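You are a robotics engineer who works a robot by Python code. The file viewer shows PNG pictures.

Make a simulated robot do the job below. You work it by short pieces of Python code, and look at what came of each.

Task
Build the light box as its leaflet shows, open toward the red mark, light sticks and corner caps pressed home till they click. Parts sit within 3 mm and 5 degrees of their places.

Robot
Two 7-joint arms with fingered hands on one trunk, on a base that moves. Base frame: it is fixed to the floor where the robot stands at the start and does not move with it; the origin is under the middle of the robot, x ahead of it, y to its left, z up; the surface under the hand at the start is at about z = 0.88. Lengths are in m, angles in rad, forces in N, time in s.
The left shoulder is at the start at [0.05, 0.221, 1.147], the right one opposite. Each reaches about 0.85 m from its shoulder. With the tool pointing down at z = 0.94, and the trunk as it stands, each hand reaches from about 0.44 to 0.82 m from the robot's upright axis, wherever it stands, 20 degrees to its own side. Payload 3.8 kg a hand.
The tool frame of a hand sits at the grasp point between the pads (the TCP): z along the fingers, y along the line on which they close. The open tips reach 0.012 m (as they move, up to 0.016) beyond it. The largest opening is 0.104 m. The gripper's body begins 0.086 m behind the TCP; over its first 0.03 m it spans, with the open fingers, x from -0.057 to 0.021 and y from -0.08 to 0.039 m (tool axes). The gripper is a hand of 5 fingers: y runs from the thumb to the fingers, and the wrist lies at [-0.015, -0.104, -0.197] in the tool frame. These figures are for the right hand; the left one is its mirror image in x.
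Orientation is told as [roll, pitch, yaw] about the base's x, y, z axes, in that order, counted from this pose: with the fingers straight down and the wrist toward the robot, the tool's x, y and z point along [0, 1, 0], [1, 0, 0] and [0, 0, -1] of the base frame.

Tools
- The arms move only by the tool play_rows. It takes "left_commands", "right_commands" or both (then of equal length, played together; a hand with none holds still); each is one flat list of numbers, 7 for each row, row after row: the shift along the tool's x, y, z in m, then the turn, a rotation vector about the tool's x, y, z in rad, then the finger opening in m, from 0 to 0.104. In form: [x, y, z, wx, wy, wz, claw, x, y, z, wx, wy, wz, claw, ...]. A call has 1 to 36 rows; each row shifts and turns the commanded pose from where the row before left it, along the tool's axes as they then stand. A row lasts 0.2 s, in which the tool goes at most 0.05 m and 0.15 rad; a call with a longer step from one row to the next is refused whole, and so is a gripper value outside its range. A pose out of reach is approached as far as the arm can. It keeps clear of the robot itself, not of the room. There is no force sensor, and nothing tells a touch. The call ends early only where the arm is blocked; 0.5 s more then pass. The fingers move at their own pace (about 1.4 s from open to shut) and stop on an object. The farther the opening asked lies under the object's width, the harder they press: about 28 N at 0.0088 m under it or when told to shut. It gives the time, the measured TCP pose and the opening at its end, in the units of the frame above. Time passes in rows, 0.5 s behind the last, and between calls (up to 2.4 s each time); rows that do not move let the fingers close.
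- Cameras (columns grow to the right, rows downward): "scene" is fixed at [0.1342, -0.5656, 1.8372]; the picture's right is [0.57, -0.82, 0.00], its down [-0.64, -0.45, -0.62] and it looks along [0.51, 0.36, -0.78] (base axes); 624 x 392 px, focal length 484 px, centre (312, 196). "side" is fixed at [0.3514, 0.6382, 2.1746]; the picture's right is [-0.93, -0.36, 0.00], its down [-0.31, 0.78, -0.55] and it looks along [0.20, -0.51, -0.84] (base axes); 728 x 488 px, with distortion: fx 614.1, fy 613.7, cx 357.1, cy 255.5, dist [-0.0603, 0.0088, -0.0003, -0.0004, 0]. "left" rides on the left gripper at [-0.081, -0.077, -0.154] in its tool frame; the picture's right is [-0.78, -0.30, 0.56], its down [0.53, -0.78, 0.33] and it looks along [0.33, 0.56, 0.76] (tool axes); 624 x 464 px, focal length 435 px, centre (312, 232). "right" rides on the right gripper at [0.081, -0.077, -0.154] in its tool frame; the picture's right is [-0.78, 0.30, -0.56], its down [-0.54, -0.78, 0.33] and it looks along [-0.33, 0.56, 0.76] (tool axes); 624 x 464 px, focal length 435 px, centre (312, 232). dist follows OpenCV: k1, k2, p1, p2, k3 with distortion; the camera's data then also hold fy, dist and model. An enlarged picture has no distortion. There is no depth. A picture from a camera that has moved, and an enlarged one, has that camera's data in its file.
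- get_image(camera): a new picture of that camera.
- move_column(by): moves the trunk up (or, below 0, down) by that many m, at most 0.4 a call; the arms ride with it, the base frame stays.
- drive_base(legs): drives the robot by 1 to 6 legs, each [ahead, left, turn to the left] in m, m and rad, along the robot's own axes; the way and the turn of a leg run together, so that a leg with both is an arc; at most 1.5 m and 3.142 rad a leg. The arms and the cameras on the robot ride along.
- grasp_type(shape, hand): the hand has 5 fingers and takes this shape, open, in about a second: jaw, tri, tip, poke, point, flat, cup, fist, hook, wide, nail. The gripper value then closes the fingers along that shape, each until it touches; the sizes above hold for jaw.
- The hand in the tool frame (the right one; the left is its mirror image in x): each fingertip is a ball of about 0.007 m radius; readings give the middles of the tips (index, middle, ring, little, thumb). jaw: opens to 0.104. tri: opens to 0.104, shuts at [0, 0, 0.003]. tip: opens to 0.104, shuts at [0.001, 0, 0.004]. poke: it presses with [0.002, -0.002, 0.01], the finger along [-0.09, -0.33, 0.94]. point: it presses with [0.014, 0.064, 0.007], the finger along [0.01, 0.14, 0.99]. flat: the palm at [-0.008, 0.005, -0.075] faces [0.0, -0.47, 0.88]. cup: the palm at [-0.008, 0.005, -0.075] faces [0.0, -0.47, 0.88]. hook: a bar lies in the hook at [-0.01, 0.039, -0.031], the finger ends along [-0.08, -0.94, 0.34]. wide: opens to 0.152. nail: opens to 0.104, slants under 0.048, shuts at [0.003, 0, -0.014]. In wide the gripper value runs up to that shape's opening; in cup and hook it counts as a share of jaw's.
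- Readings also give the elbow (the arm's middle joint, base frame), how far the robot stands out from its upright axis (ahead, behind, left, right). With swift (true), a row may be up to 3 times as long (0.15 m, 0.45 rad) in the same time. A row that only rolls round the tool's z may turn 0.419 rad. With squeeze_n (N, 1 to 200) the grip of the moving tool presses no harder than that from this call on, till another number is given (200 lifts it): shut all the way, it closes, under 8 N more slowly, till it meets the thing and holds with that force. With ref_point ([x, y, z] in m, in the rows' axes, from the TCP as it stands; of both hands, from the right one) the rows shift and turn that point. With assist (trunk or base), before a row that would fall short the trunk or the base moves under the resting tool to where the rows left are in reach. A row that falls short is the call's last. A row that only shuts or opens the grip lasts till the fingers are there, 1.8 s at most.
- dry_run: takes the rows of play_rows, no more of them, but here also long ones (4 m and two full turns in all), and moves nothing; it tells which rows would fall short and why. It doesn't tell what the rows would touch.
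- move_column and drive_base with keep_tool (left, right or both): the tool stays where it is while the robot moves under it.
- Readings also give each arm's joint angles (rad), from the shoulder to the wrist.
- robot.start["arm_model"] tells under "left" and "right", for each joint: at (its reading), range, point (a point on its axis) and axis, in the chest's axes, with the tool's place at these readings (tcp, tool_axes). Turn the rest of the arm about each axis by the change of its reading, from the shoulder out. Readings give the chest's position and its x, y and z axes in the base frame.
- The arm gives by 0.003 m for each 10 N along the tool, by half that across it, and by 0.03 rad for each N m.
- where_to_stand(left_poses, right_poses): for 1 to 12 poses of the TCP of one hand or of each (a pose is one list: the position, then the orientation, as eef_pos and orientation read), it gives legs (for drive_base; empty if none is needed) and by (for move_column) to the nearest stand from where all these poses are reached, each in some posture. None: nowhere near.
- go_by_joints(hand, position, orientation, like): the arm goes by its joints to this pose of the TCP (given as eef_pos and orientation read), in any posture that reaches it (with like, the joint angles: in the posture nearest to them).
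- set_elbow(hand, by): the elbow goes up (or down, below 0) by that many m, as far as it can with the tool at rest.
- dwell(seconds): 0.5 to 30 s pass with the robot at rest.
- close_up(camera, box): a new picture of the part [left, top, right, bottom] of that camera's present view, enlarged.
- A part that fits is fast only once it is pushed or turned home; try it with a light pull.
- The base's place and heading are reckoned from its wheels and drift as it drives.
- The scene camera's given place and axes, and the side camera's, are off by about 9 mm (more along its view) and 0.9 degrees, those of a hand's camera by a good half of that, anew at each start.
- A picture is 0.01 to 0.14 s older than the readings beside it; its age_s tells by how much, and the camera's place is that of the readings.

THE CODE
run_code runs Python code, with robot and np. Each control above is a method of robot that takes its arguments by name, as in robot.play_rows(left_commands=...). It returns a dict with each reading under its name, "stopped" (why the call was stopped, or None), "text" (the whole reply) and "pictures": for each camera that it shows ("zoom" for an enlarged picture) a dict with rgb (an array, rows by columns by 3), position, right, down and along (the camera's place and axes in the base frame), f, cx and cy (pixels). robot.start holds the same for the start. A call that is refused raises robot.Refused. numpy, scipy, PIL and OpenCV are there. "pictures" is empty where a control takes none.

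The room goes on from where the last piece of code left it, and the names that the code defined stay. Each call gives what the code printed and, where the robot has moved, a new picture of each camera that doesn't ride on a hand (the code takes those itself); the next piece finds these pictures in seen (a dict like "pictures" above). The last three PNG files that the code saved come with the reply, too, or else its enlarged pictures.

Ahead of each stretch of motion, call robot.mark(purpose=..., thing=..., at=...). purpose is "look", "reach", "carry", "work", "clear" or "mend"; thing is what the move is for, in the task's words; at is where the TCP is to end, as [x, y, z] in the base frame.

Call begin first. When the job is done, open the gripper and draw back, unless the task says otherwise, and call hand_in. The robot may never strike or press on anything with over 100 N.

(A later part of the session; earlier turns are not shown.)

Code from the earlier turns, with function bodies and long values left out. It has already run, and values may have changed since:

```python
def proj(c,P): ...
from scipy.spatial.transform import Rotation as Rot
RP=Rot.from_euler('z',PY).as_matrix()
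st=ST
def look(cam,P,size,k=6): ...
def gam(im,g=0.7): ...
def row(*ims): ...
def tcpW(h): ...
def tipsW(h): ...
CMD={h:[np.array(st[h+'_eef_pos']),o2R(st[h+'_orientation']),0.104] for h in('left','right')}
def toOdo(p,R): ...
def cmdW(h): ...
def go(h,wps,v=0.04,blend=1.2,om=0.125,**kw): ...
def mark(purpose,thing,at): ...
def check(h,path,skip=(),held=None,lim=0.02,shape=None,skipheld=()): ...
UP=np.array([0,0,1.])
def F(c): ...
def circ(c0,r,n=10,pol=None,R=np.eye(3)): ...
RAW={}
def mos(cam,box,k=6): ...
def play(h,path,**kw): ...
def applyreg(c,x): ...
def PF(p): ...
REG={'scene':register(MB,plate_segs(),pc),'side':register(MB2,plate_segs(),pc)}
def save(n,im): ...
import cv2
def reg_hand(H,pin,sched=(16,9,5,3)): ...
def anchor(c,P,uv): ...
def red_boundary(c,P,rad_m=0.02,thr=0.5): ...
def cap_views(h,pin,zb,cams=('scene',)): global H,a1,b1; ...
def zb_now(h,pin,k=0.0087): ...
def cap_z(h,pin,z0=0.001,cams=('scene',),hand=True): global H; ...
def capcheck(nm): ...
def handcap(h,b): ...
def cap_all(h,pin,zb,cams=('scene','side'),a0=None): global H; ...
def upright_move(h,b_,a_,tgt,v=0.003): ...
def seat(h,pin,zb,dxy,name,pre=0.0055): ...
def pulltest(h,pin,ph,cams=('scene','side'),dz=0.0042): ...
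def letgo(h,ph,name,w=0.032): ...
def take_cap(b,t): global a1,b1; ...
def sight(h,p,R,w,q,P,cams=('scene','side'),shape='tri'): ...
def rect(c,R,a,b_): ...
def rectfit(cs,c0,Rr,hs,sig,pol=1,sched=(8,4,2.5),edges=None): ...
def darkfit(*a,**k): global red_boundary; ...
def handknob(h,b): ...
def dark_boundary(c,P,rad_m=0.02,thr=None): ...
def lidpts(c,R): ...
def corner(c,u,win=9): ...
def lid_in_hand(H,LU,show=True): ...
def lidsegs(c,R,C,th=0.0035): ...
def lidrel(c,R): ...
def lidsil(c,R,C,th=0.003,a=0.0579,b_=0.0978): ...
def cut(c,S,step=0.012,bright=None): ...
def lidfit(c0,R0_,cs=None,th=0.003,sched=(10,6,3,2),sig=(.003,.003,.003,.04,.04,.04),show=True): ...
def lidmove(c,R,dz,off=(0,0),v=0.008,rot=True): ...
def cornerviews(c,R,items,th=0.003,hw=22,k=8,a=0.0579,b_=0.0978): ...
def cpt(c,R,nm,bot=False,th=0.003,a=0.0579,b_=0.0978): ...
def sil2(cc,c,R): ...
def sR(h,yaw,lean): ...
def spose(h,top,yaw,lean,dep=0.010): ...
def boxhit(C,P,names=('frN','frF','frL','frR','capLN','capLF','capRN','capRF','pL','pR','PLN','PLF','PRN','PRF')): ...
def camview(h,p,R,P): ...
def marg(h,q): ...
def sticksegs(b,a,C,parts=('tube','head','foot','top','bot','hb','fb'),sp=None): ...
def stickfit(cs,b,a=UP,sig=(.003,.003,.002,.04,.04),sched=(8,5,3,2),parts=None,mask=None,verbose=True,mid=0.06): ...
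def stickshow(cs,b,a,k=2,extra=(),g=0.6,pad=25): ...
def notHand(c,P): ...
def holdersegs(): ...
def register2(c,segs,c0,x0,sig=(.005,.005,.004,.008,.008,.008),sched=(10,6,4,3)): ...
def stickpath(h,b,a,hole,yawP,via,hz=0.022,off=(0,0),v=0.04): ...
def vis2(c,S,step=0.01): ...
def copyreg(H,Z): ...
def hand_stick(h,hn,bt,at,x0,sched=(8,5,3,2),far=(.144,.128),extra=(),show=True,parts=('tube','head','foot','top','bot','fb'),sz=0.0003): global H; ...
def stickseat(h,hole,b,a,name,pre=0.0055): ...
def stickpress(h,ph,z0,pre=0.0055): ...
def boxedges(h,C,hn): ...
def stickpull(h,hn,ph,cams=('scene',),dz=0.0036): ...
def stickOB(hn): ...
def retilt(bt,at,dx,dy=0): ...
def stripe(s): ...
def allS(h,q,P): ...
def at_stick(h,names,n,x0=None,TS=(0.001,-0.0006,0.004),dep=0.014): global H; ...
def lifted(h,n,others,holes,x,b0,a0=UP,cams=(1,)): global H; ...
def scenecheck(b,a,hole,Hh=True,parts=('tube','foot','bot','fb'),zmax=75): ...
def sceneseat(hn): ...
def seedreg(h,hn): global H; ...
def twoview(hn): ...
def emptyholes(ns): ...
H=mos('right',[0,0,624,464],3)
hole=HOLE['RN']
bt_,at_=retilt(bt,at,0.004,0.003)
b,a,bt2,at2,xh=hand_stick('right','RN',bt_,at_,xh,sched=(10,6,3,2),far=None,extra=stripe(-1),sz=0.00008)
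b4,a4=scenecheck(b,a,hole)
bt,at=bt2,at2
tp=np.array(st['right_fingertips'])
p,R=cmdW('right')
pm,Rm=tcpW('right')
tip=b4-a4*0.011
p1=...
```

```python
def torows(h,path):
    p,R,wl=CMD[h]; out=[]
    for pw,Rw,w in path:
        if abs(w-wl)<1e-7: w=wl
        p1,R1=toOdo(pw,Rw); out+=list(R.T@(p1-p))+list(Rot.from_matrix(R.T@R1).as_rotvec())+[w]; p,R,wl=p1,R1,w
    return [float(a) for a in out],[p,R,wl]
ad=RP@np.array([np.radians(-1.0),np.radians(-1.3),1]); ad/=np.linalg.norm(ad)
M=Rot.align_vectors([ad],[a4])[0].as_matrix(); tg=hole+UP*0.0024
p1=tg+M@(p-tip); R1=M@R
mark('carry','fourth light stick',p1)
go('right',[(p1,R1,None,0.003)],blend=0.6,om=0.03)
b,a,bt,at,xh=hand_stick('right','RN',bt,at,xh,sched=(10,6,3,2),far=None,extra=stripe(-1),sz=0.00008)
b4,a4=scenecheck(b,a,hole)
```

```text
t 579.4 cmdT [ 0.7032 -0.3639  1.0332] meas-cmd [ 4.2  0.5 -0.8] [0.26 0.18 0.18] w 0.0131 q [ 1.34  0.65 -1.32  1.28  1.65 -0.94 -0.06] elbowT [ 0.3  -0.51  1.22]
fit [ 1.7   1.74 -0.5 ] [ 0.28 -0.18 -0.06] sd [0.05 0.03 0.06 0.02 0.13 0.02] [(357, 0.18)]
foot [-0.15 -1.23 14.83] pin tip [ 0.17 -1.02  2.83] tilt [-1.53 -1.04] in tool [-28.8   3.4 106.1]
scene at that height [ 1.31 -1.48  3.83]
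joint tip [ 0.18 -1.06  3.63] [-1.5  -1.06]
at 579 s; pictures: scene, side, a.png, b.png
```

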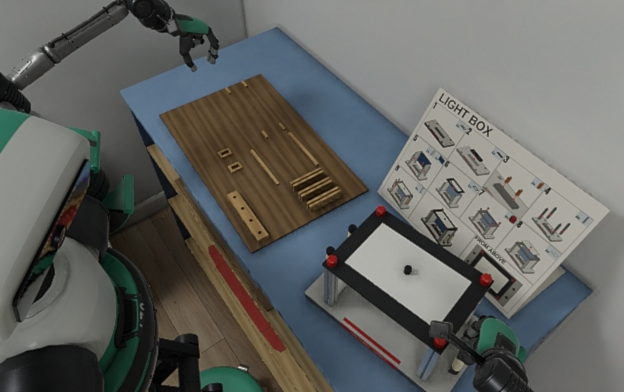

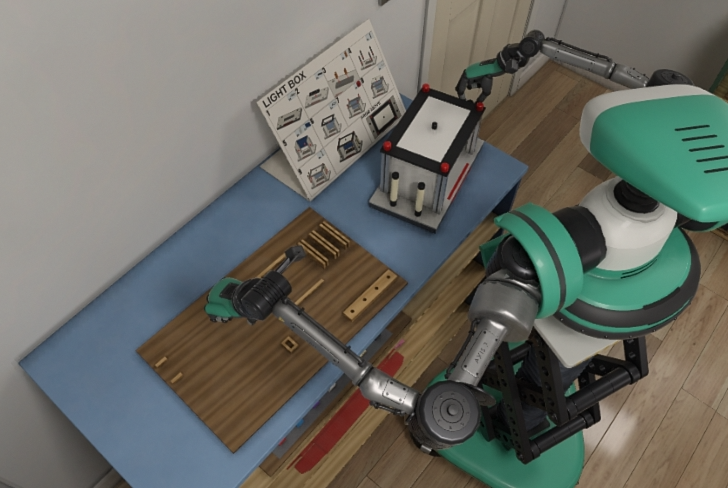

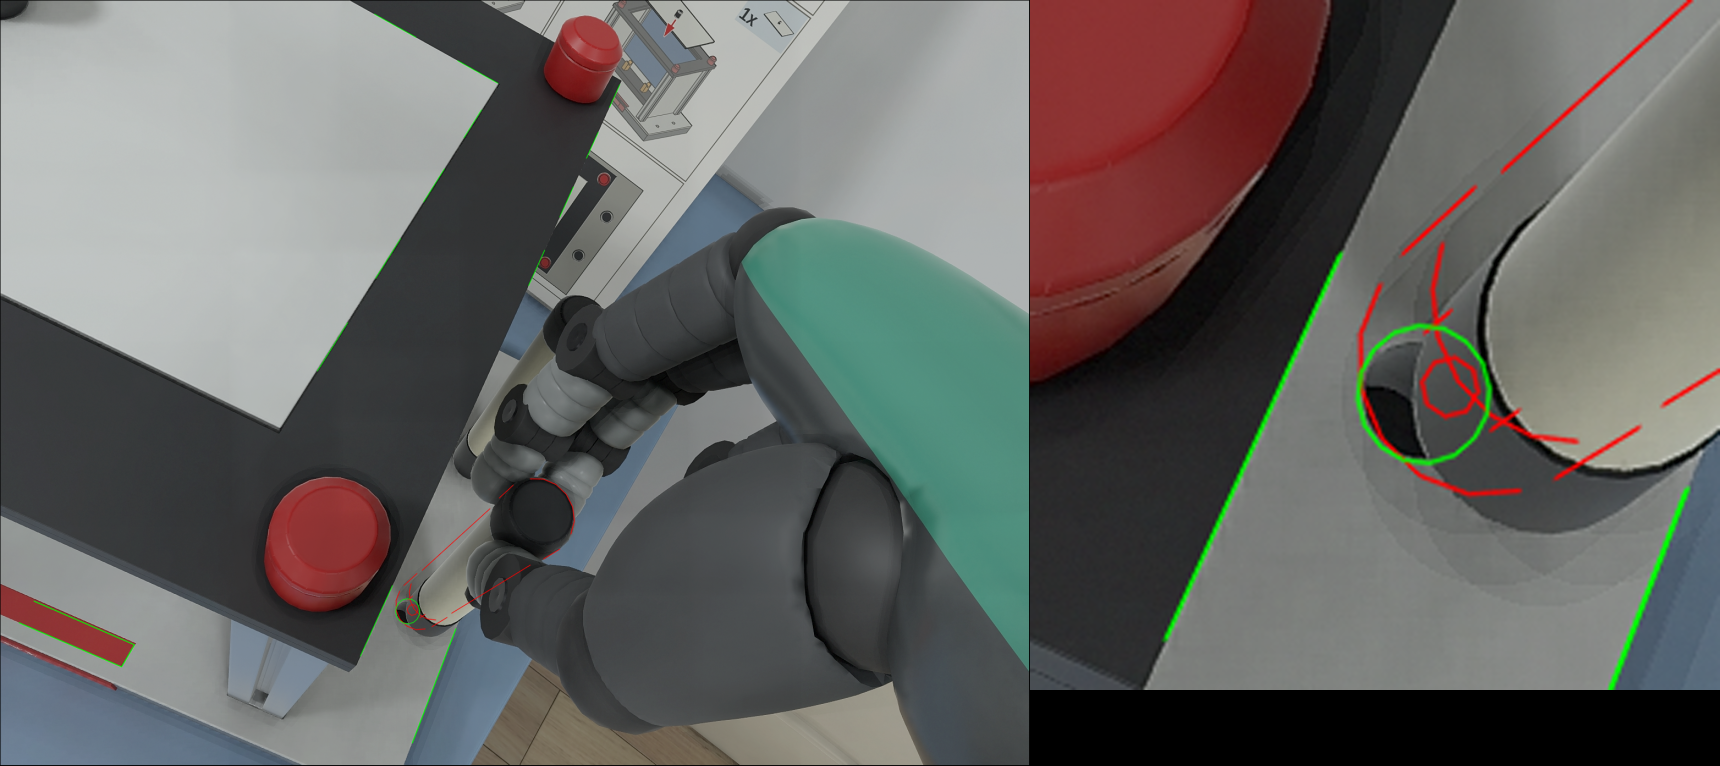

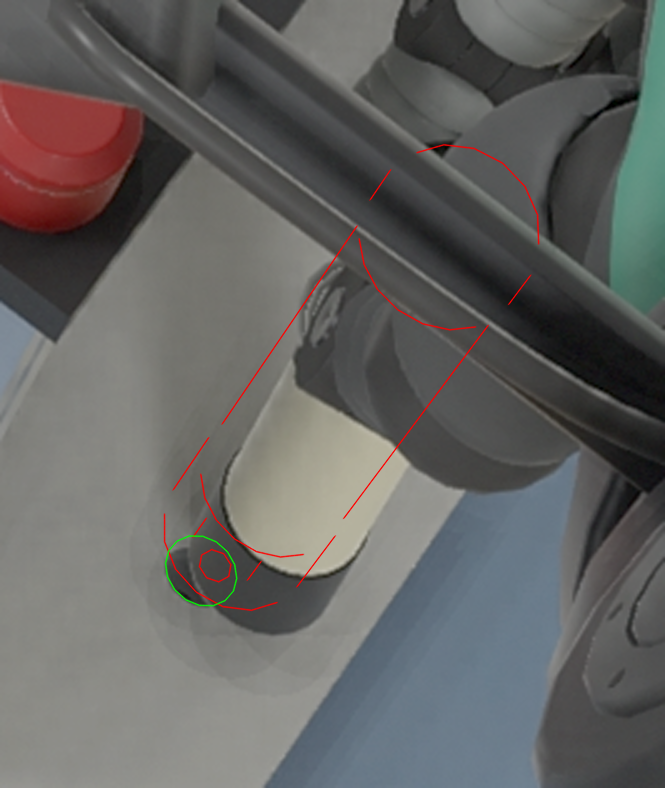

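```python
print(np.array(st['right_fingertips'])[[0,1,4]]*1000)
bt_,at_=retilt(bt,at,-0.006,-0.002)
b,a,bt2,at2,xh=hand_stick('right','RN',bt_,at_,xh,sched=(10,6,3,2),far=None,extra=stripe(-1),sz=0.00008)
b4,a4=scenecheck(b,a,hole)
```

```text
[[  7.6  10.5   3.1]
 [ -9.3  12.6   3.2]
 [ -1.  -12.4   2.2]]
fit [ 1.7   1.74 -0.5 ] [ 0.28 -0.18 -0.06] sd [0.05 0.03 0.06 0.02 0.13 0.02] [(357, 0.18)]
foot [-0.62 -5.87 14.82] pin tip [-0.35 -6.14  2.83] tilt [-1.29  1.29] in tool [-33.3   2.8 104.9]
scene at that height [-0.23 -5.9   3.83]
joint tip [-0.4  -6.06  4.15] [-1.36  1.3 ]
at 579 s; pictures: a.png, b.png
```

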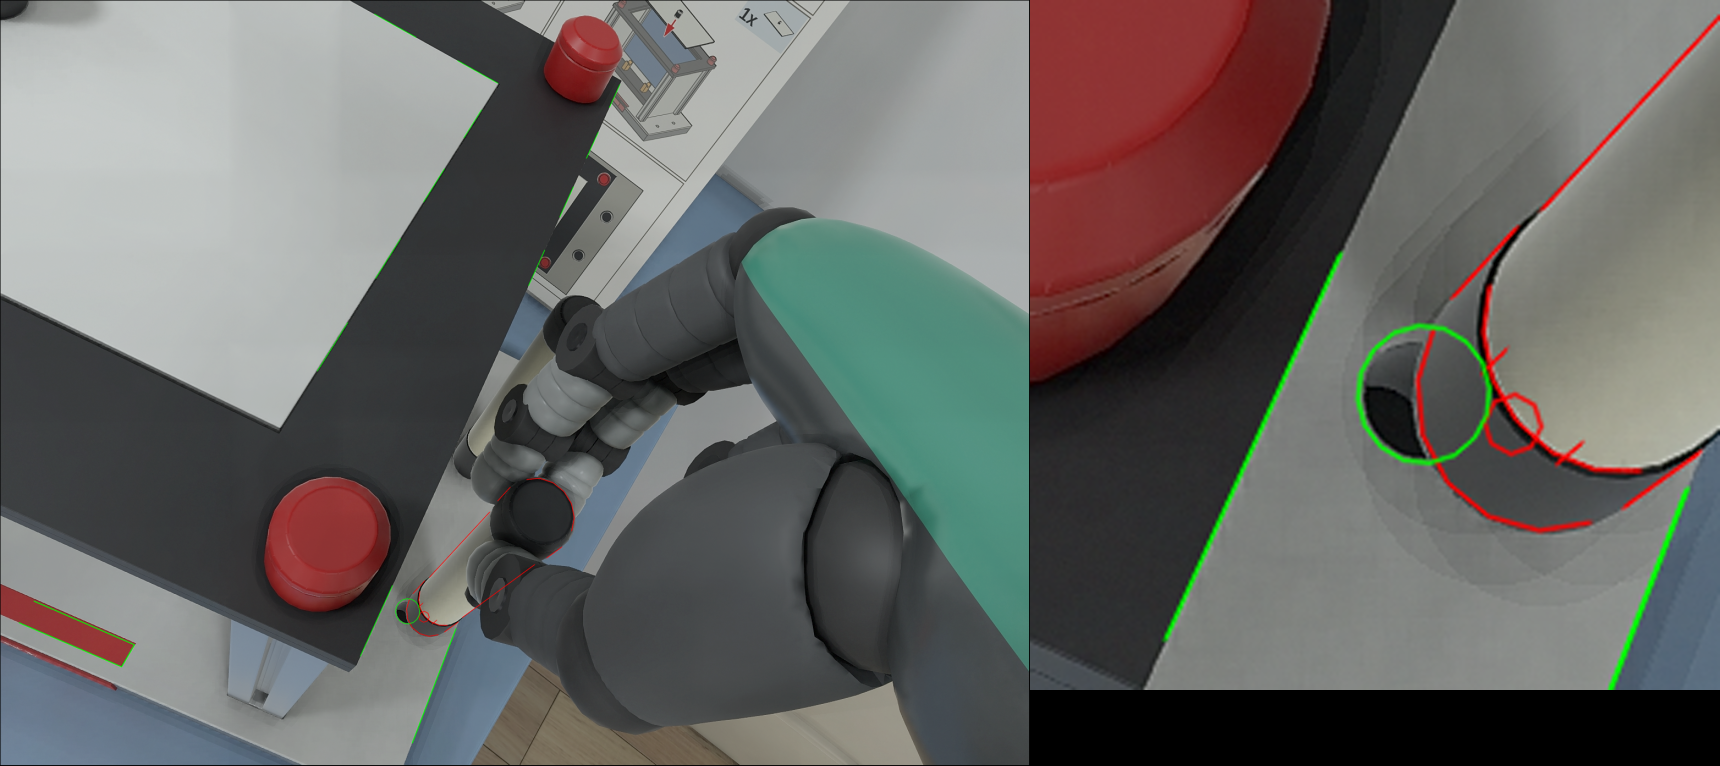

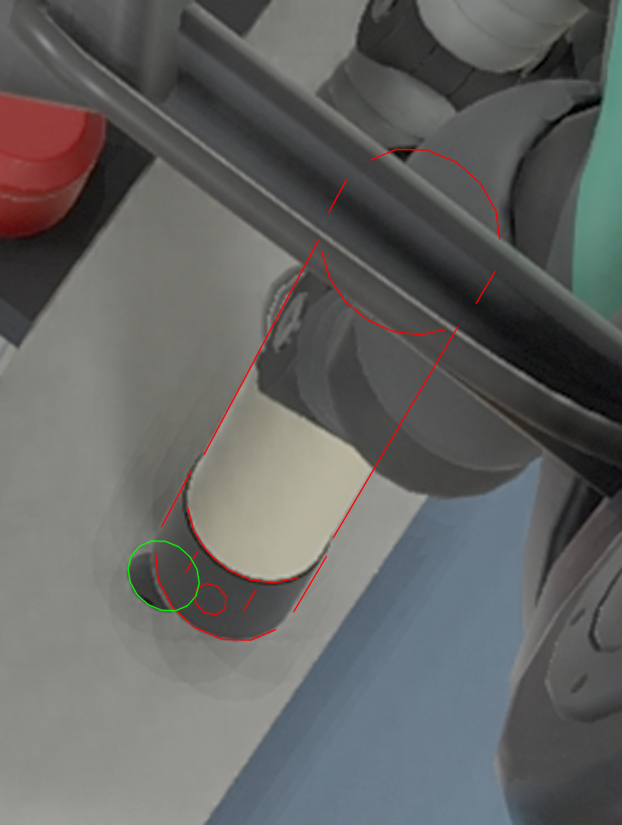

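```python
bt,at=bt2,at2
def footscore(c,b,a):
    # mean edge strength along the predicted outline of the stick's lower end
    S=sticksegs(b,a,F(c)['position'],('foot','bot','fb')); g=c.get('_g')
    if g is None:
        y=cv2.GaussianBlur(c['rgb'].astype(np.float32).mean(2),(0,0),2.0); g=c['_g']=np.hypot(cv2.Sobel(y,cv2.CV_32F,1,0),cv2.Sobel(y,cv2.CV_32F,0,1))
    P=np.concatenate([[s[0]*(1-t)+s[1]*t for t in (.2,.5,.8)] for s in S]); u=proj(F(c),P).round().astype(int)
    u[:,0]=u[:,0].clip(0,g.shape[1]-1); u[:,1]=u[:,1].clip(0,g.shape[0]-1)
    return np.sqrt(g[u[:,1],u[:,0]]).mean()
def seedsearch(h,bt,at):
    c=mos(h,[0,0,624,464],3); p,R=tcpW(h); best=[]
    for dx in np.arange(-8,8.1,0.5):
        for dy in np.arange(-8,8.1,0.5):
            b_,a_=retilt(bt,at,dx/1000,dy/1000); best.append((footscore(c,p+R@b_,R@a_),dx,dy))
    best.sort(reverse=True); print('seed',np.round(best[:3],2).tolist()); return retilt(bt,at,best[0][1]/1000,best[0][2]/1000)
_=seedsearch('right',bt,at)
p,R=cmdW('right')
p1=p+RP@np.array([0.0004,0.0061,-0.0015])
mark('carry','fourth light stick',p1)
go('right',[(p1,None,None,0.002)],blend=0.6)
bt_,at_=seedsearch('right',bt,at)
b,a,bt,at,xh=hand_stick('right','RN',bt_,at_,xh,sched=(10,6,3,2),far=None,extra=stripe(-1),sz=0.00008)
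b4,a4=scenecheck(b,a,hole)
print(np.array(st['right_fingertips'])[[0,1,4]]*1000)
```

```text
seed [[8.07, 0.0, 0.0], [7.6, -0.5, 0.0], [7.21, 0.5, 0.0]]
t 580.4 cmdT [ 0.7019 -0.3579  1.0317] meas-cmd [ 4.2  0.8 -1.2] [0.2  0.17 0.17] w 0.0131 q [ 1.33  0.65 -1.33  1.3   1.63 -0.94 -0.04] elbowT [ 0.31 -0.51  1.22]
seed [[7.13, 0.0, 0.0], [7.12, -0.5, 0.0], [7.05, -3.0, 5.5]]
fit [ 2.56  3.19 -0.42] [ 0.33 -0.19 -0.04] sd [0.05 0.03 0.06 0.02 0.14 0.02] [(334, 0.18)]
foot [-0.96 -1.08 12.88] pin tip [-0.69 -1.37  0.88] tilt [-1.31  1.36] in tool [-33.3   2.8 104.9]
scene at that height [-0.73 -1.31  1.88]
joint tip [-0.65 -1.33  1.56] [-1.26  1.31]
[[  7.6  10.5   3.1]
 [ -9.3  12.6   3.2]
 [ -1.  -12.4   2.2]]
at 580 s; pictures: scene, side, a.png, b.png
```

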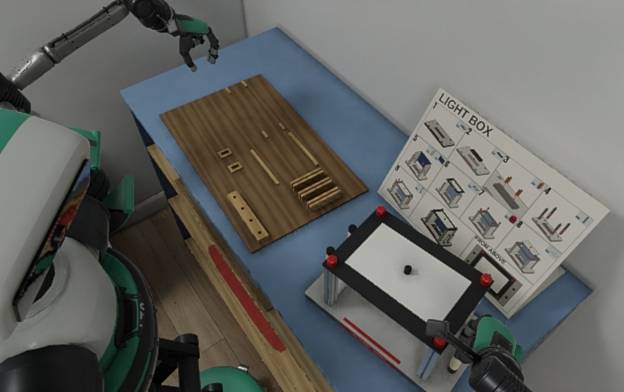

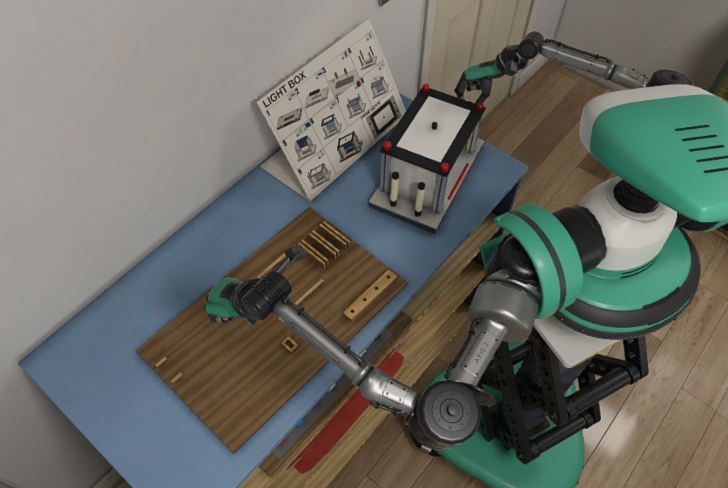

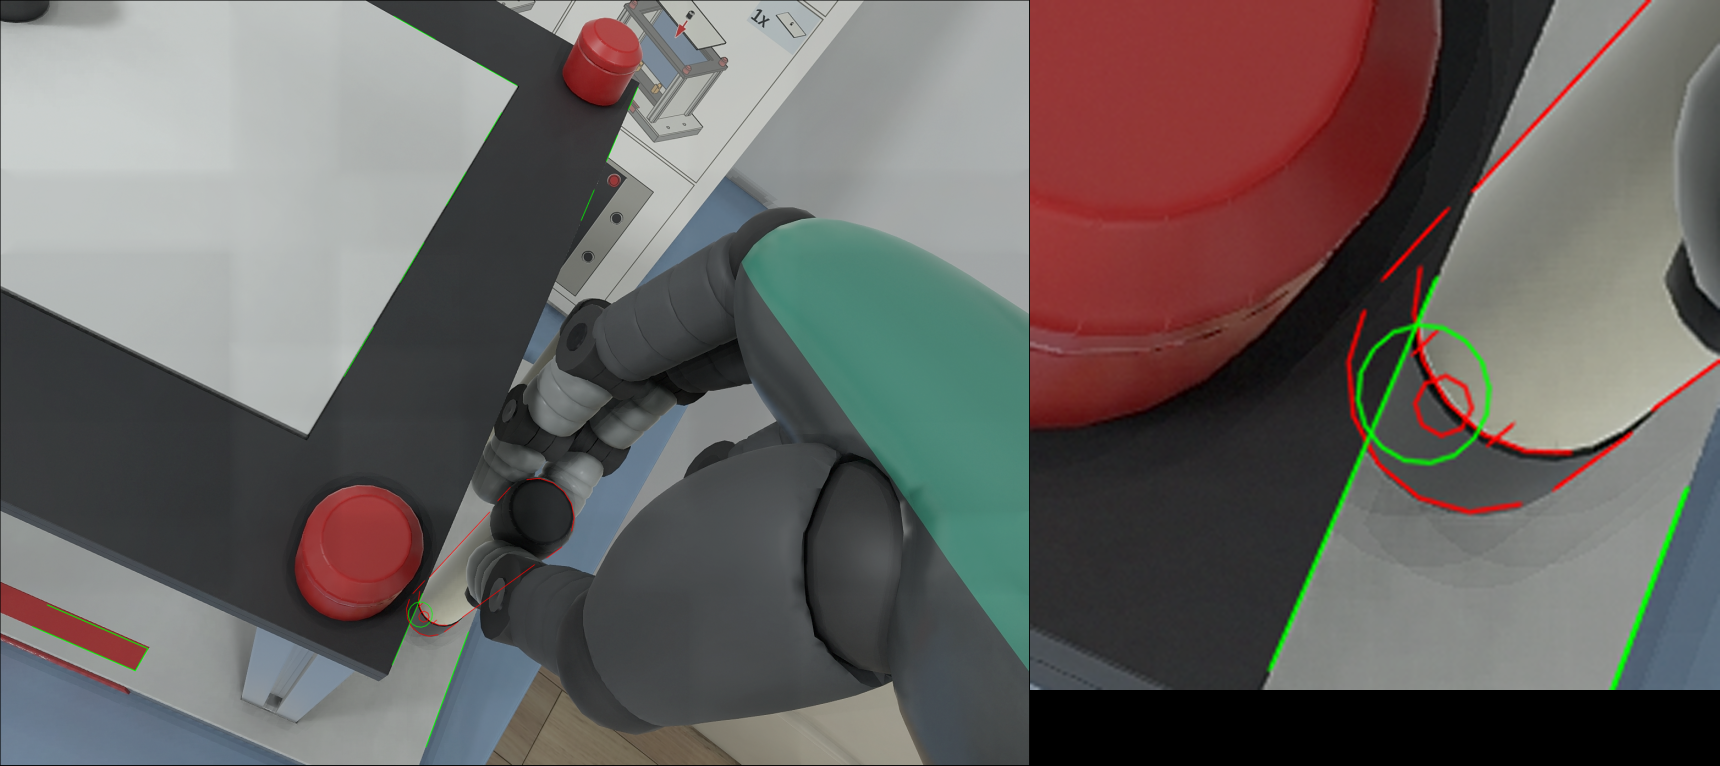

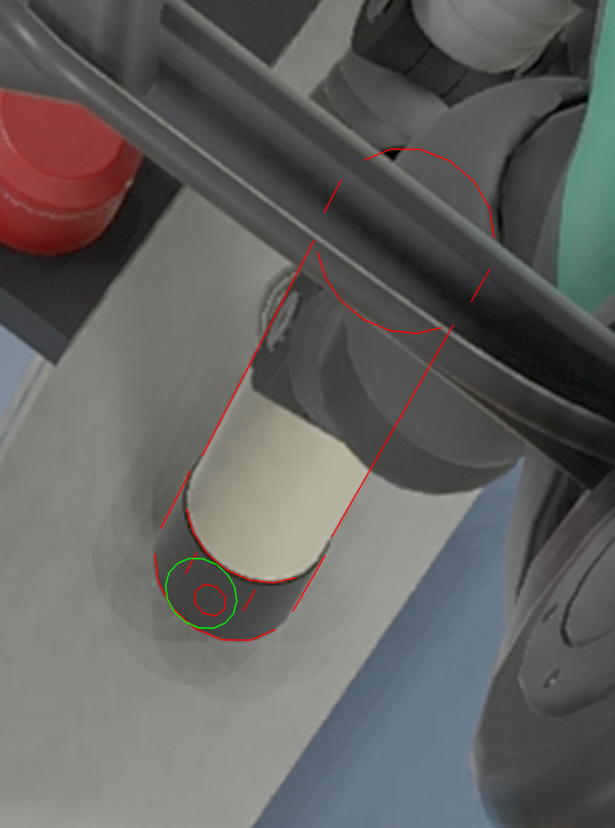

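```python
p,R=cmdW('right'); z0=RAW['right'][0][2]
p1=p+RP@np.array([0.0008,0.0013,0.0]); p2=p1-UP*0.0048
mark('work','fourth light stick',p1-UP*0.0126)
w=CMD['right'][2]
play('right',[(p+(p1-p)*0.6,R,w),(p1,R,w),(p1-UP*0.0004,R,w),(p1-UP*0.0018,R,w),(p1-UP*0.0036,R,w),(p2,R,w)])
print('load',RAW['right'][0][2]-z0)
bt_,at_=seedsearch('right',bt,at)
b,a,bt2,at2,xh=hand_stick('right','RN',bt_,at_,xh,sched=(10,6,3,2),far=None,extra=stripe(-1),sz=0.00008)
b4,a4=scenecheck(b,a,hole)
print(np.array(st['right_fingertips'])[[0,1,4]]*1000)
```

```text
t 582.1 cmdT [ 0.7024 -0.3564  1.0269] meas-cmd [3.1 1.7 0.8] [0.15 0.11 0.11] w 0.0131 q [ 1.32  0.65 -1.33  1.3   1.63 -0.93 -0.04] elbowT [ 0.3  -0.51  1.22]
load 1.9334722613639777
seed [[5.16, -3.0, 0.5], [5.1, -2.5, 0.5], [5.06, -3.5, 0.5]]
fit [1.26 2.   0.63] [ 0.26 -0.17 -0.13] sd [0.05 0.03 0.06 0.02 0.14 0.02] [(336, 0.19)]
foot [ 0.31 -1.48  9.08] pin tip [ 0.65 -2.16 -2.9 ] tilt [-1.61  3.25] in tool [-36.9   3.1 103.9]
scene at that height [ 0.56 -0.66 -1.9 ]
joint tip [ 0.6  -1.99 -1.81] [-1.62  3.21]
[[  7.6  10.5   3.1]
 [ -9.3  12.6   3.2]
 [ -1.  -12.4   2.2]]
at 582 s; pictures: scene, side, a.png, b.png
```

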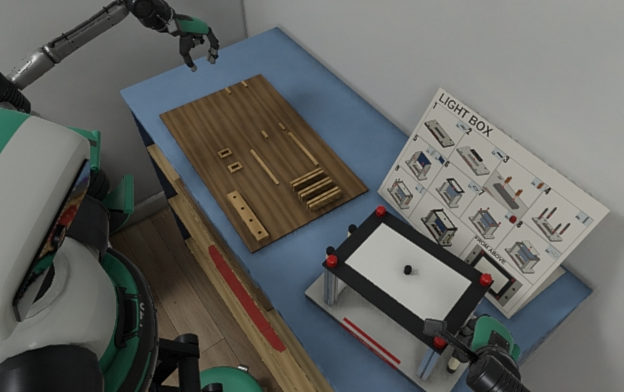

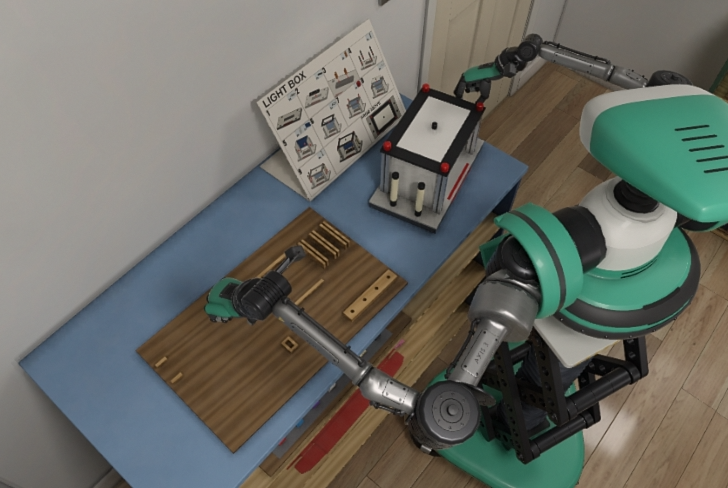

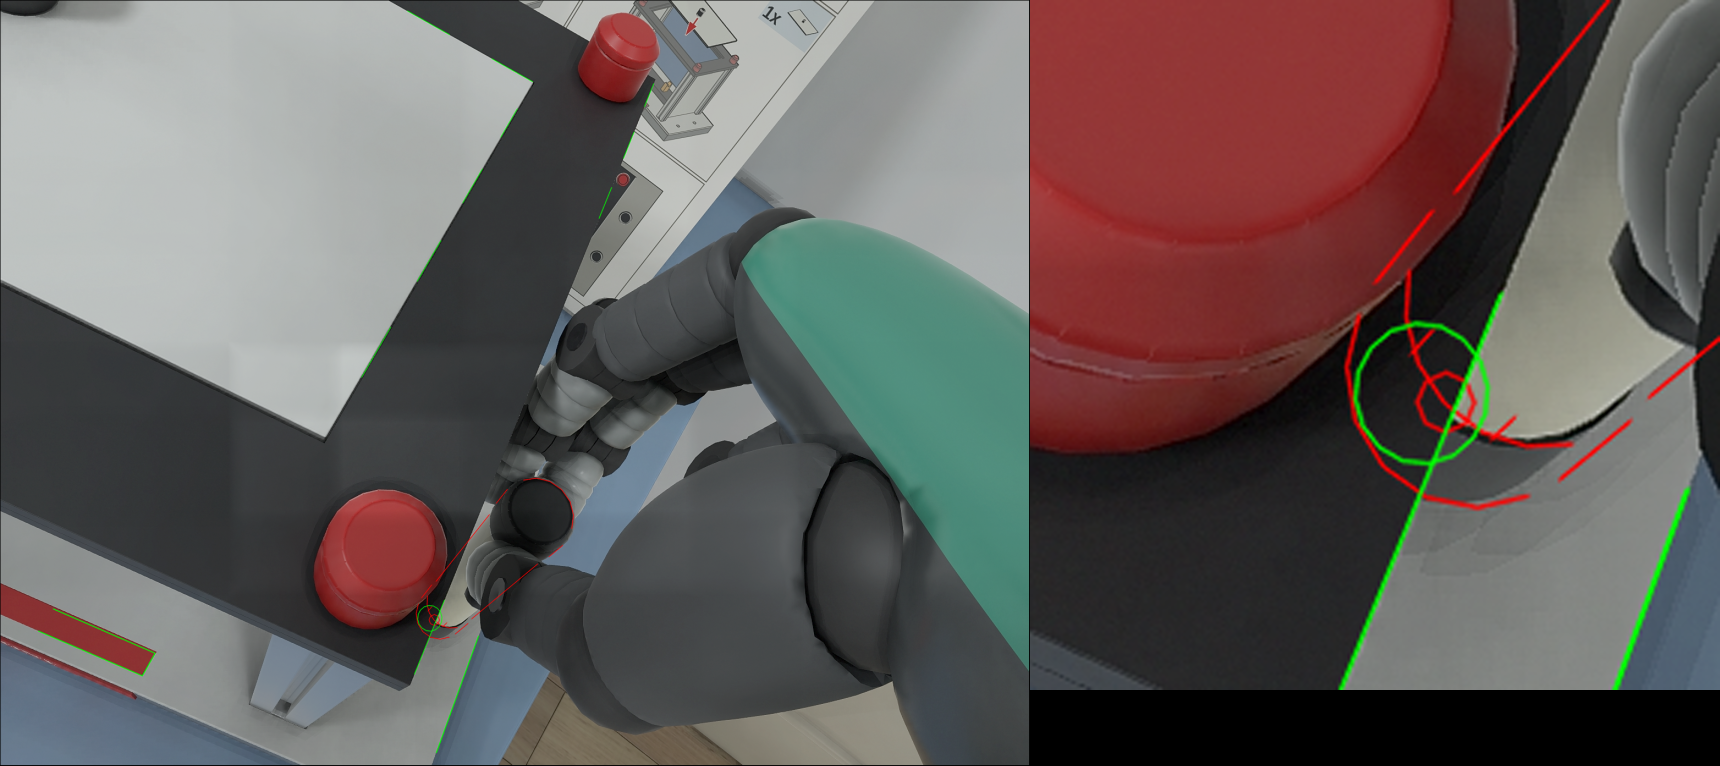

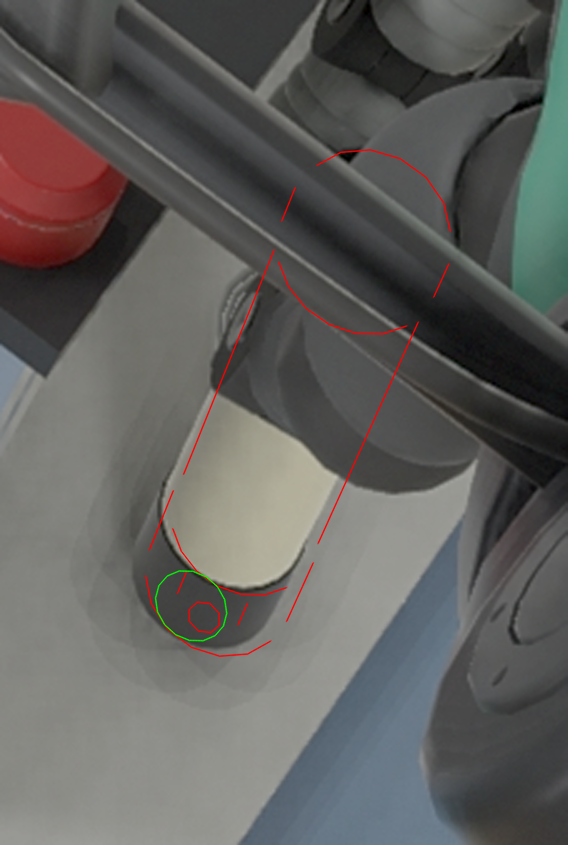

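```python
b,a,bt2,at2,xh=hand_stick('right','RN',bt,at,xh,sched=(10,6,3,2),far=None,extra=stripe(-1),sz=0.00008,parts=('head','top'))
c=look('scene',hole+UP*0.05,0.13); applyreg(c,REG['scene']); mk=lambda c,P:c['cam']!='scene' or PF(P)[2]<60
for sz in (0.00005,0.002):
    b1_,a1_=stickfit([c],b,a,sig=(.003,.003,sz,.01,.01),parts=[('tube','foot','bot','fb')],mask=mk,sched=(8,5,3,2),verbose=False,mid=0.01)
    print('scene',(RP.T@(b1_-a1_*0.011-hole)*1000).round(2),np.degrees(RP.T@a1_)[:2].round(2))
b4,a4=stickfit([c,H],b1_,a1_,parts=[('tube','foot','bot','fb'),('head','top')],mask=mk,sched=(5,3,2),verbose=False)
print('joint',(RP.T@(b4-a4*0.011-hole)*1000).round(2),np.degrees(RP.T@a4)[:2].round(2))
save('b.png',stickshow([c],b4,a4,k=2.5,extra=circ(hole,0.00445,16)))
```

```text
fit [1.26 2.   0.63] [ 0.26 -0.17 -0.13] sd [0.05 0.03 0.06 0.02 0.14 0.02] [(336, 0.19)]
foot [0.58 1.26 8.97] pin tip [ 0.94  0.87 -3.02] tilt [-1.74  1.88] in tool [-34.3   3.4 104.7]
scene [ 0.27  0.11 -2.02] [-1.12  2.13]
scene [ 0.27  0.11 -2.03] [-1.12  2.13]
joint [ 0.78  0.14 -2.91] [-1.46  2.1 ]
at 582 s; pictures: a.png, b.png
```

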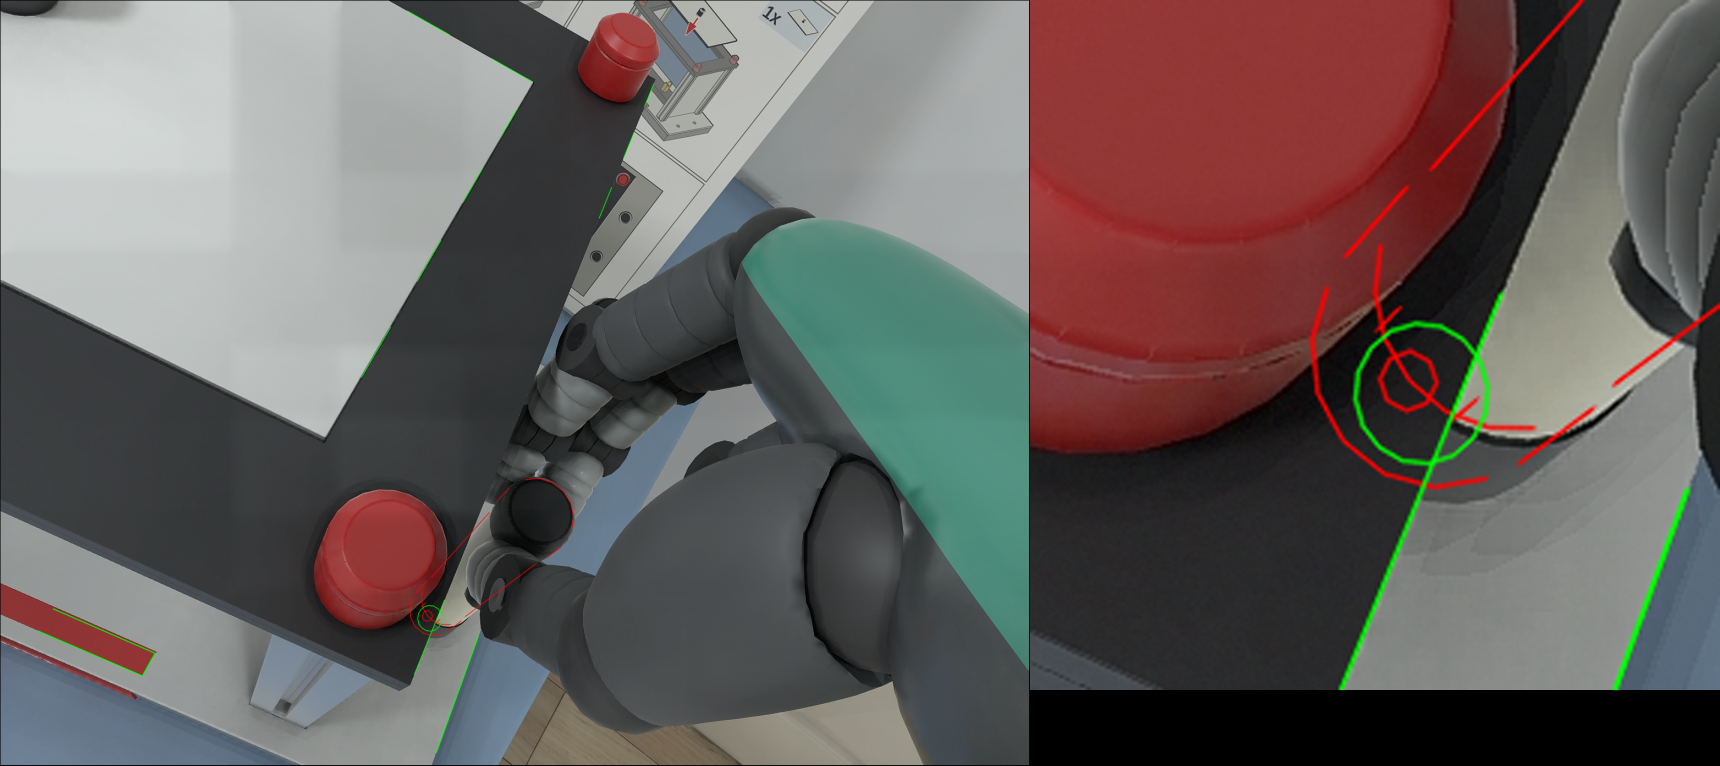

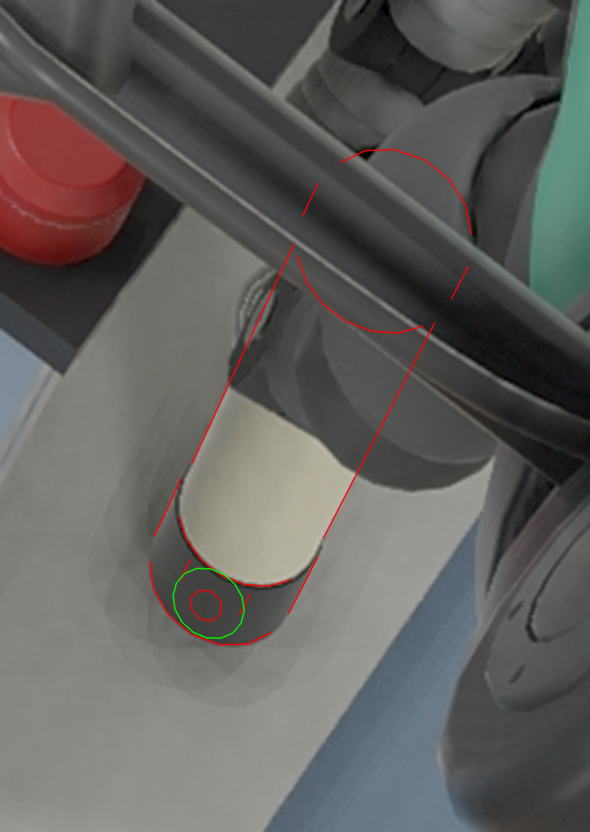

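```python
p,R=cmdW('right'); z0=-0.5
ph=p-UP*0.0082+RP@np.array([0.0023,-0.0037,0])
mark('work','fourth light stick',ph)
go('right',[(ph+UP*0.0045,None,None,0.003),(ph-UP*0.0075,None,None,0.003)],blend=0.5); print('load mm',round(RAW['right'][0][2]-z0,1))
im1=sceneseat('RN'); im2=sceneseat('RF')
save('b.png',row(im1,im2))
print(np.array(st['right_fingertips'])[[0,1,4]]*1000)
b,a,bt2,at2,xh=hand_stick('right','RN',bt,at,xh,sched=(10,6,3,2),far=None,extra=stripe(-1),sz=0.002,parts=('head','top'))
```

```text
t 584.0 cmdT [ 0.7056 -0.3594  1.0112] meas-cmd [4.3 0.3 4.7] [ 0.21 -0.25  0.05] w 0.0131 q [ 1.3   0.64 -1.32  1.26  1.63 -0.91 -0.08] elbowT [ 0.31 -0.51  1.21]
load mm 5.2
RN foot [-0.    0.   -0.76] tilt [0.63 0.47]
RF foot [0.   0.   0.81] tilt [0.06 0.39]
[[  7.6  10.5   3.1]
 [ -6.3  12.7   1.6]
 [  2.  -11.9   2.5]]
fit [2.08 1.52 0.34] [ 0.28 -0.06 -0.13] sd [0.05 0.03 0.05 0.02 0.14 0.02] [(318, 0.2)]
foot [ 4.57 -1.77 -0.98] pin tip [  5.09  -2.04 -12.97] tilt [-2.45  1.29] in tool [-32.5   4.3 103.7]
at 584 s; pictures: scene, side, b.png, a.png
```

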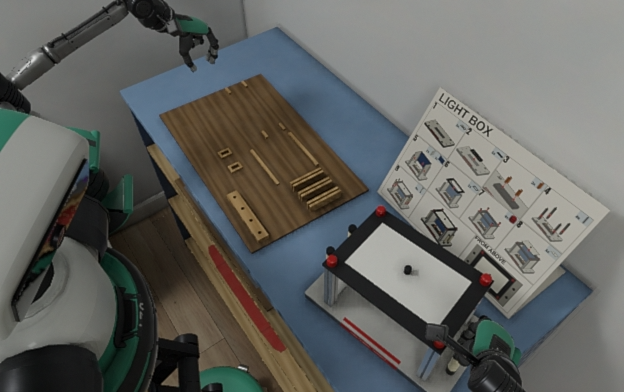

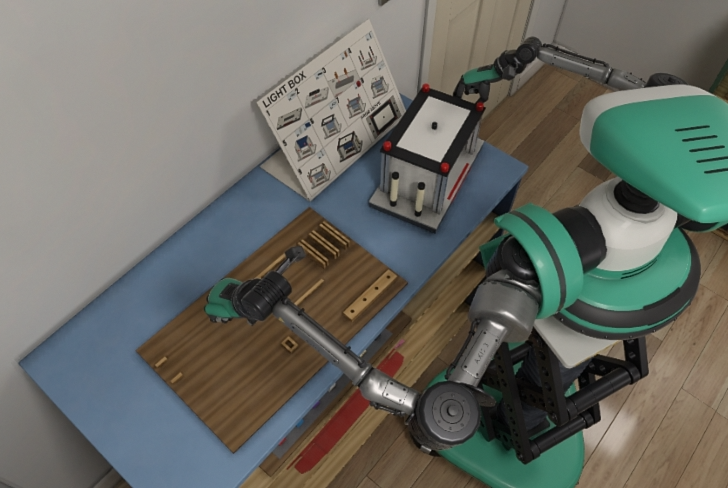

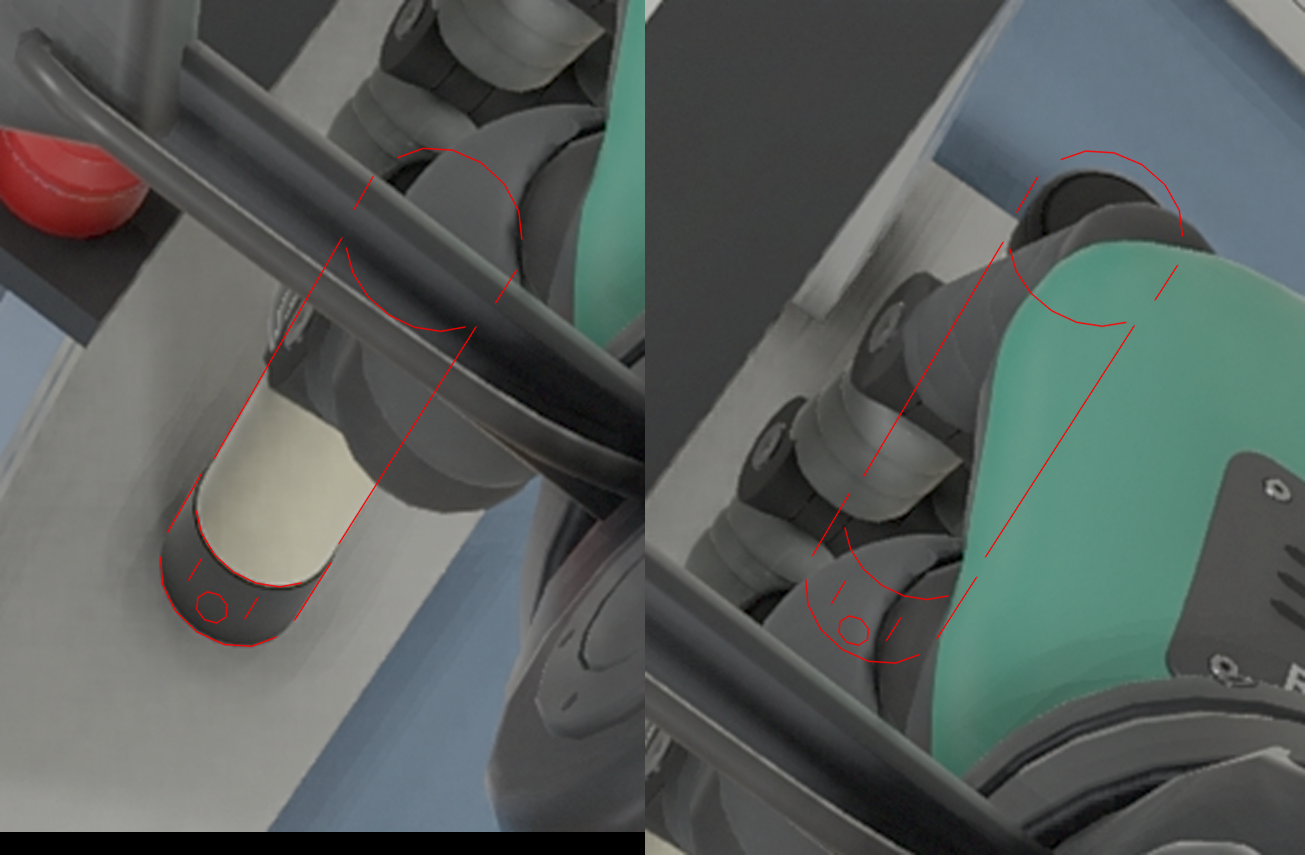

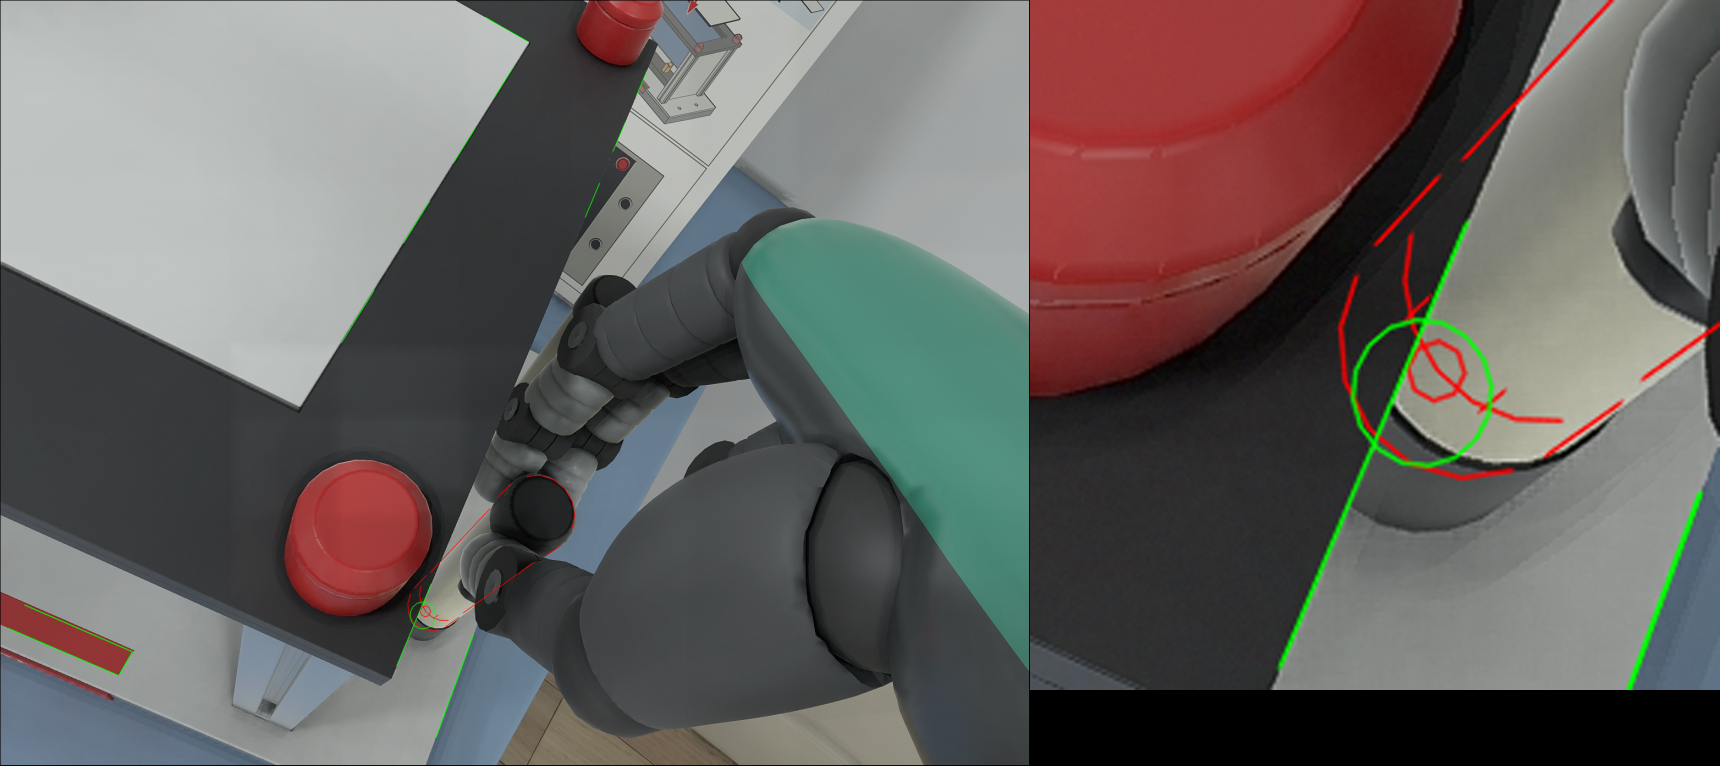

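```python
p,R=cmdW('right'); ph=p+UP*0.0055
mark('work','fourth light stick',ph+UP*0.004)
go('right',[(ph+UP*0.0042,None,None,0.003)],blend=0.5); print('load mm',round(RAW['right'][0][2]-z0,1))
save('b.png',sceneseat('RN'))
```

```text
t 585.5 cmdT [ 0.7056 -0.3594  1.0209] meas-cmd [ 3.4  0.5 -2.3] [0.02 0.15 0.04] w 0.0089 q [ 1.31  0.64 -1.32  1.27  1.62 -0.92 -0.06] elbowT [ 0.31 -0.51  1.21]
load mm -1.8
RN foot [ 0.   -0.    0.27] tilt [ 1.8 -0.8]
at 585 s; pictures: scene, side, b.png
```

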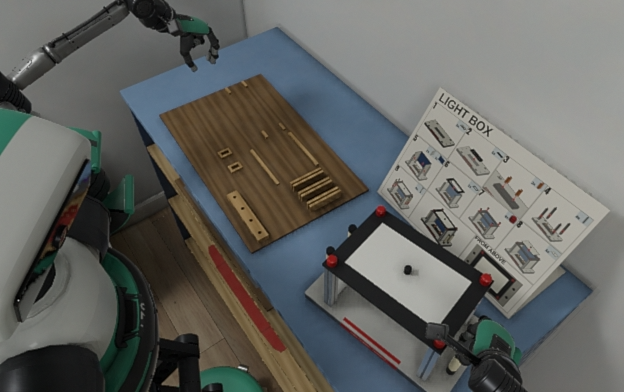

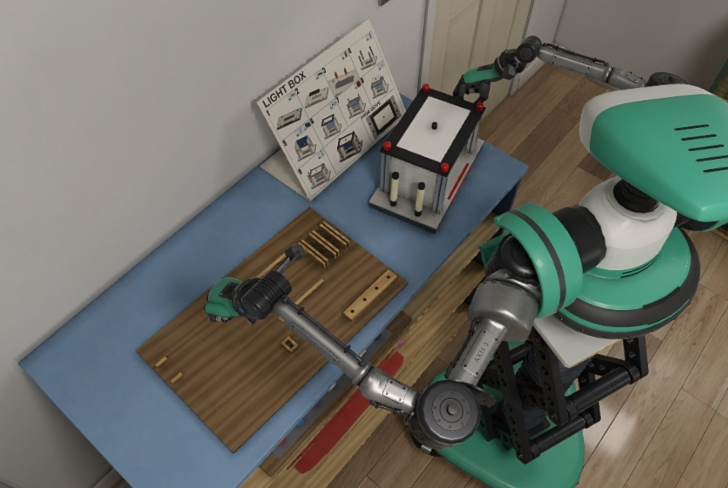

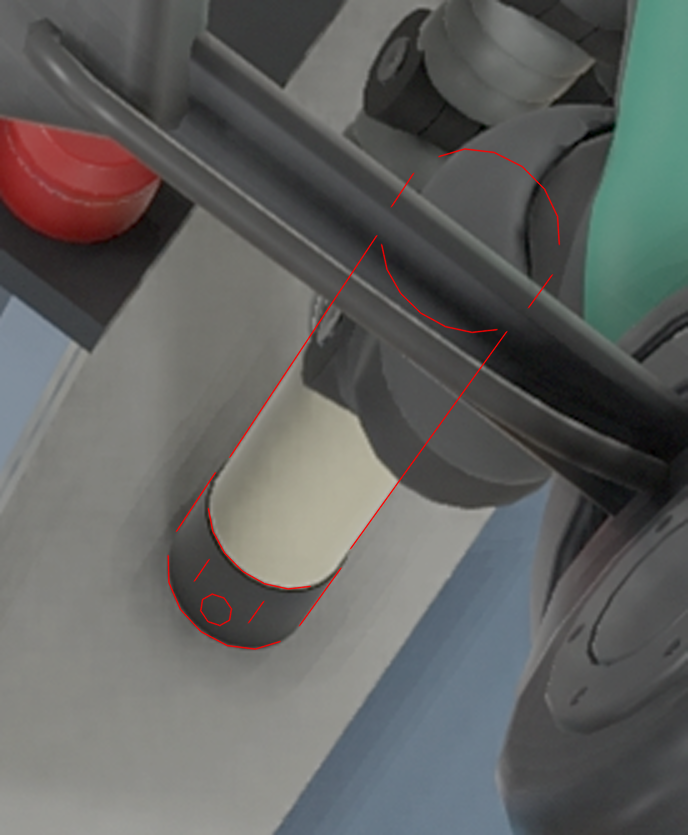

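```python
print(np.array(st['right_fingertips'])[[0,1,4]]*1000)
b,a,bt2,at2,xh=hand_stick('right','RN',bt2,at2,xh,sched=(10,6,3,2),far=None,extra=stripe(-1),sz=0.002,parts=('head','top'))
save('b.png',gam(mos('right',[220,200,460,420],4)['rgb'],0.6))
```

```text
[[ 7.1  1.9  0.9]
 [-5.4 17.   4.7]
 [-2.4 -8.9  1.4]]
fit [2.3  2.28 1.36] [ 0.35 -0.04 -0.15] sd [0.05 0.03 0.07 0.02 0.13 0.02] [(343, 0.27)]
foot [ 2.99 -3.19  0.48] pin tip [  3.48  -3.48 -11.51] tilt [-2.3   1.39] in tool [-33.    4.2 103.7]
at 585 s; pictures: a.png, b.png
```

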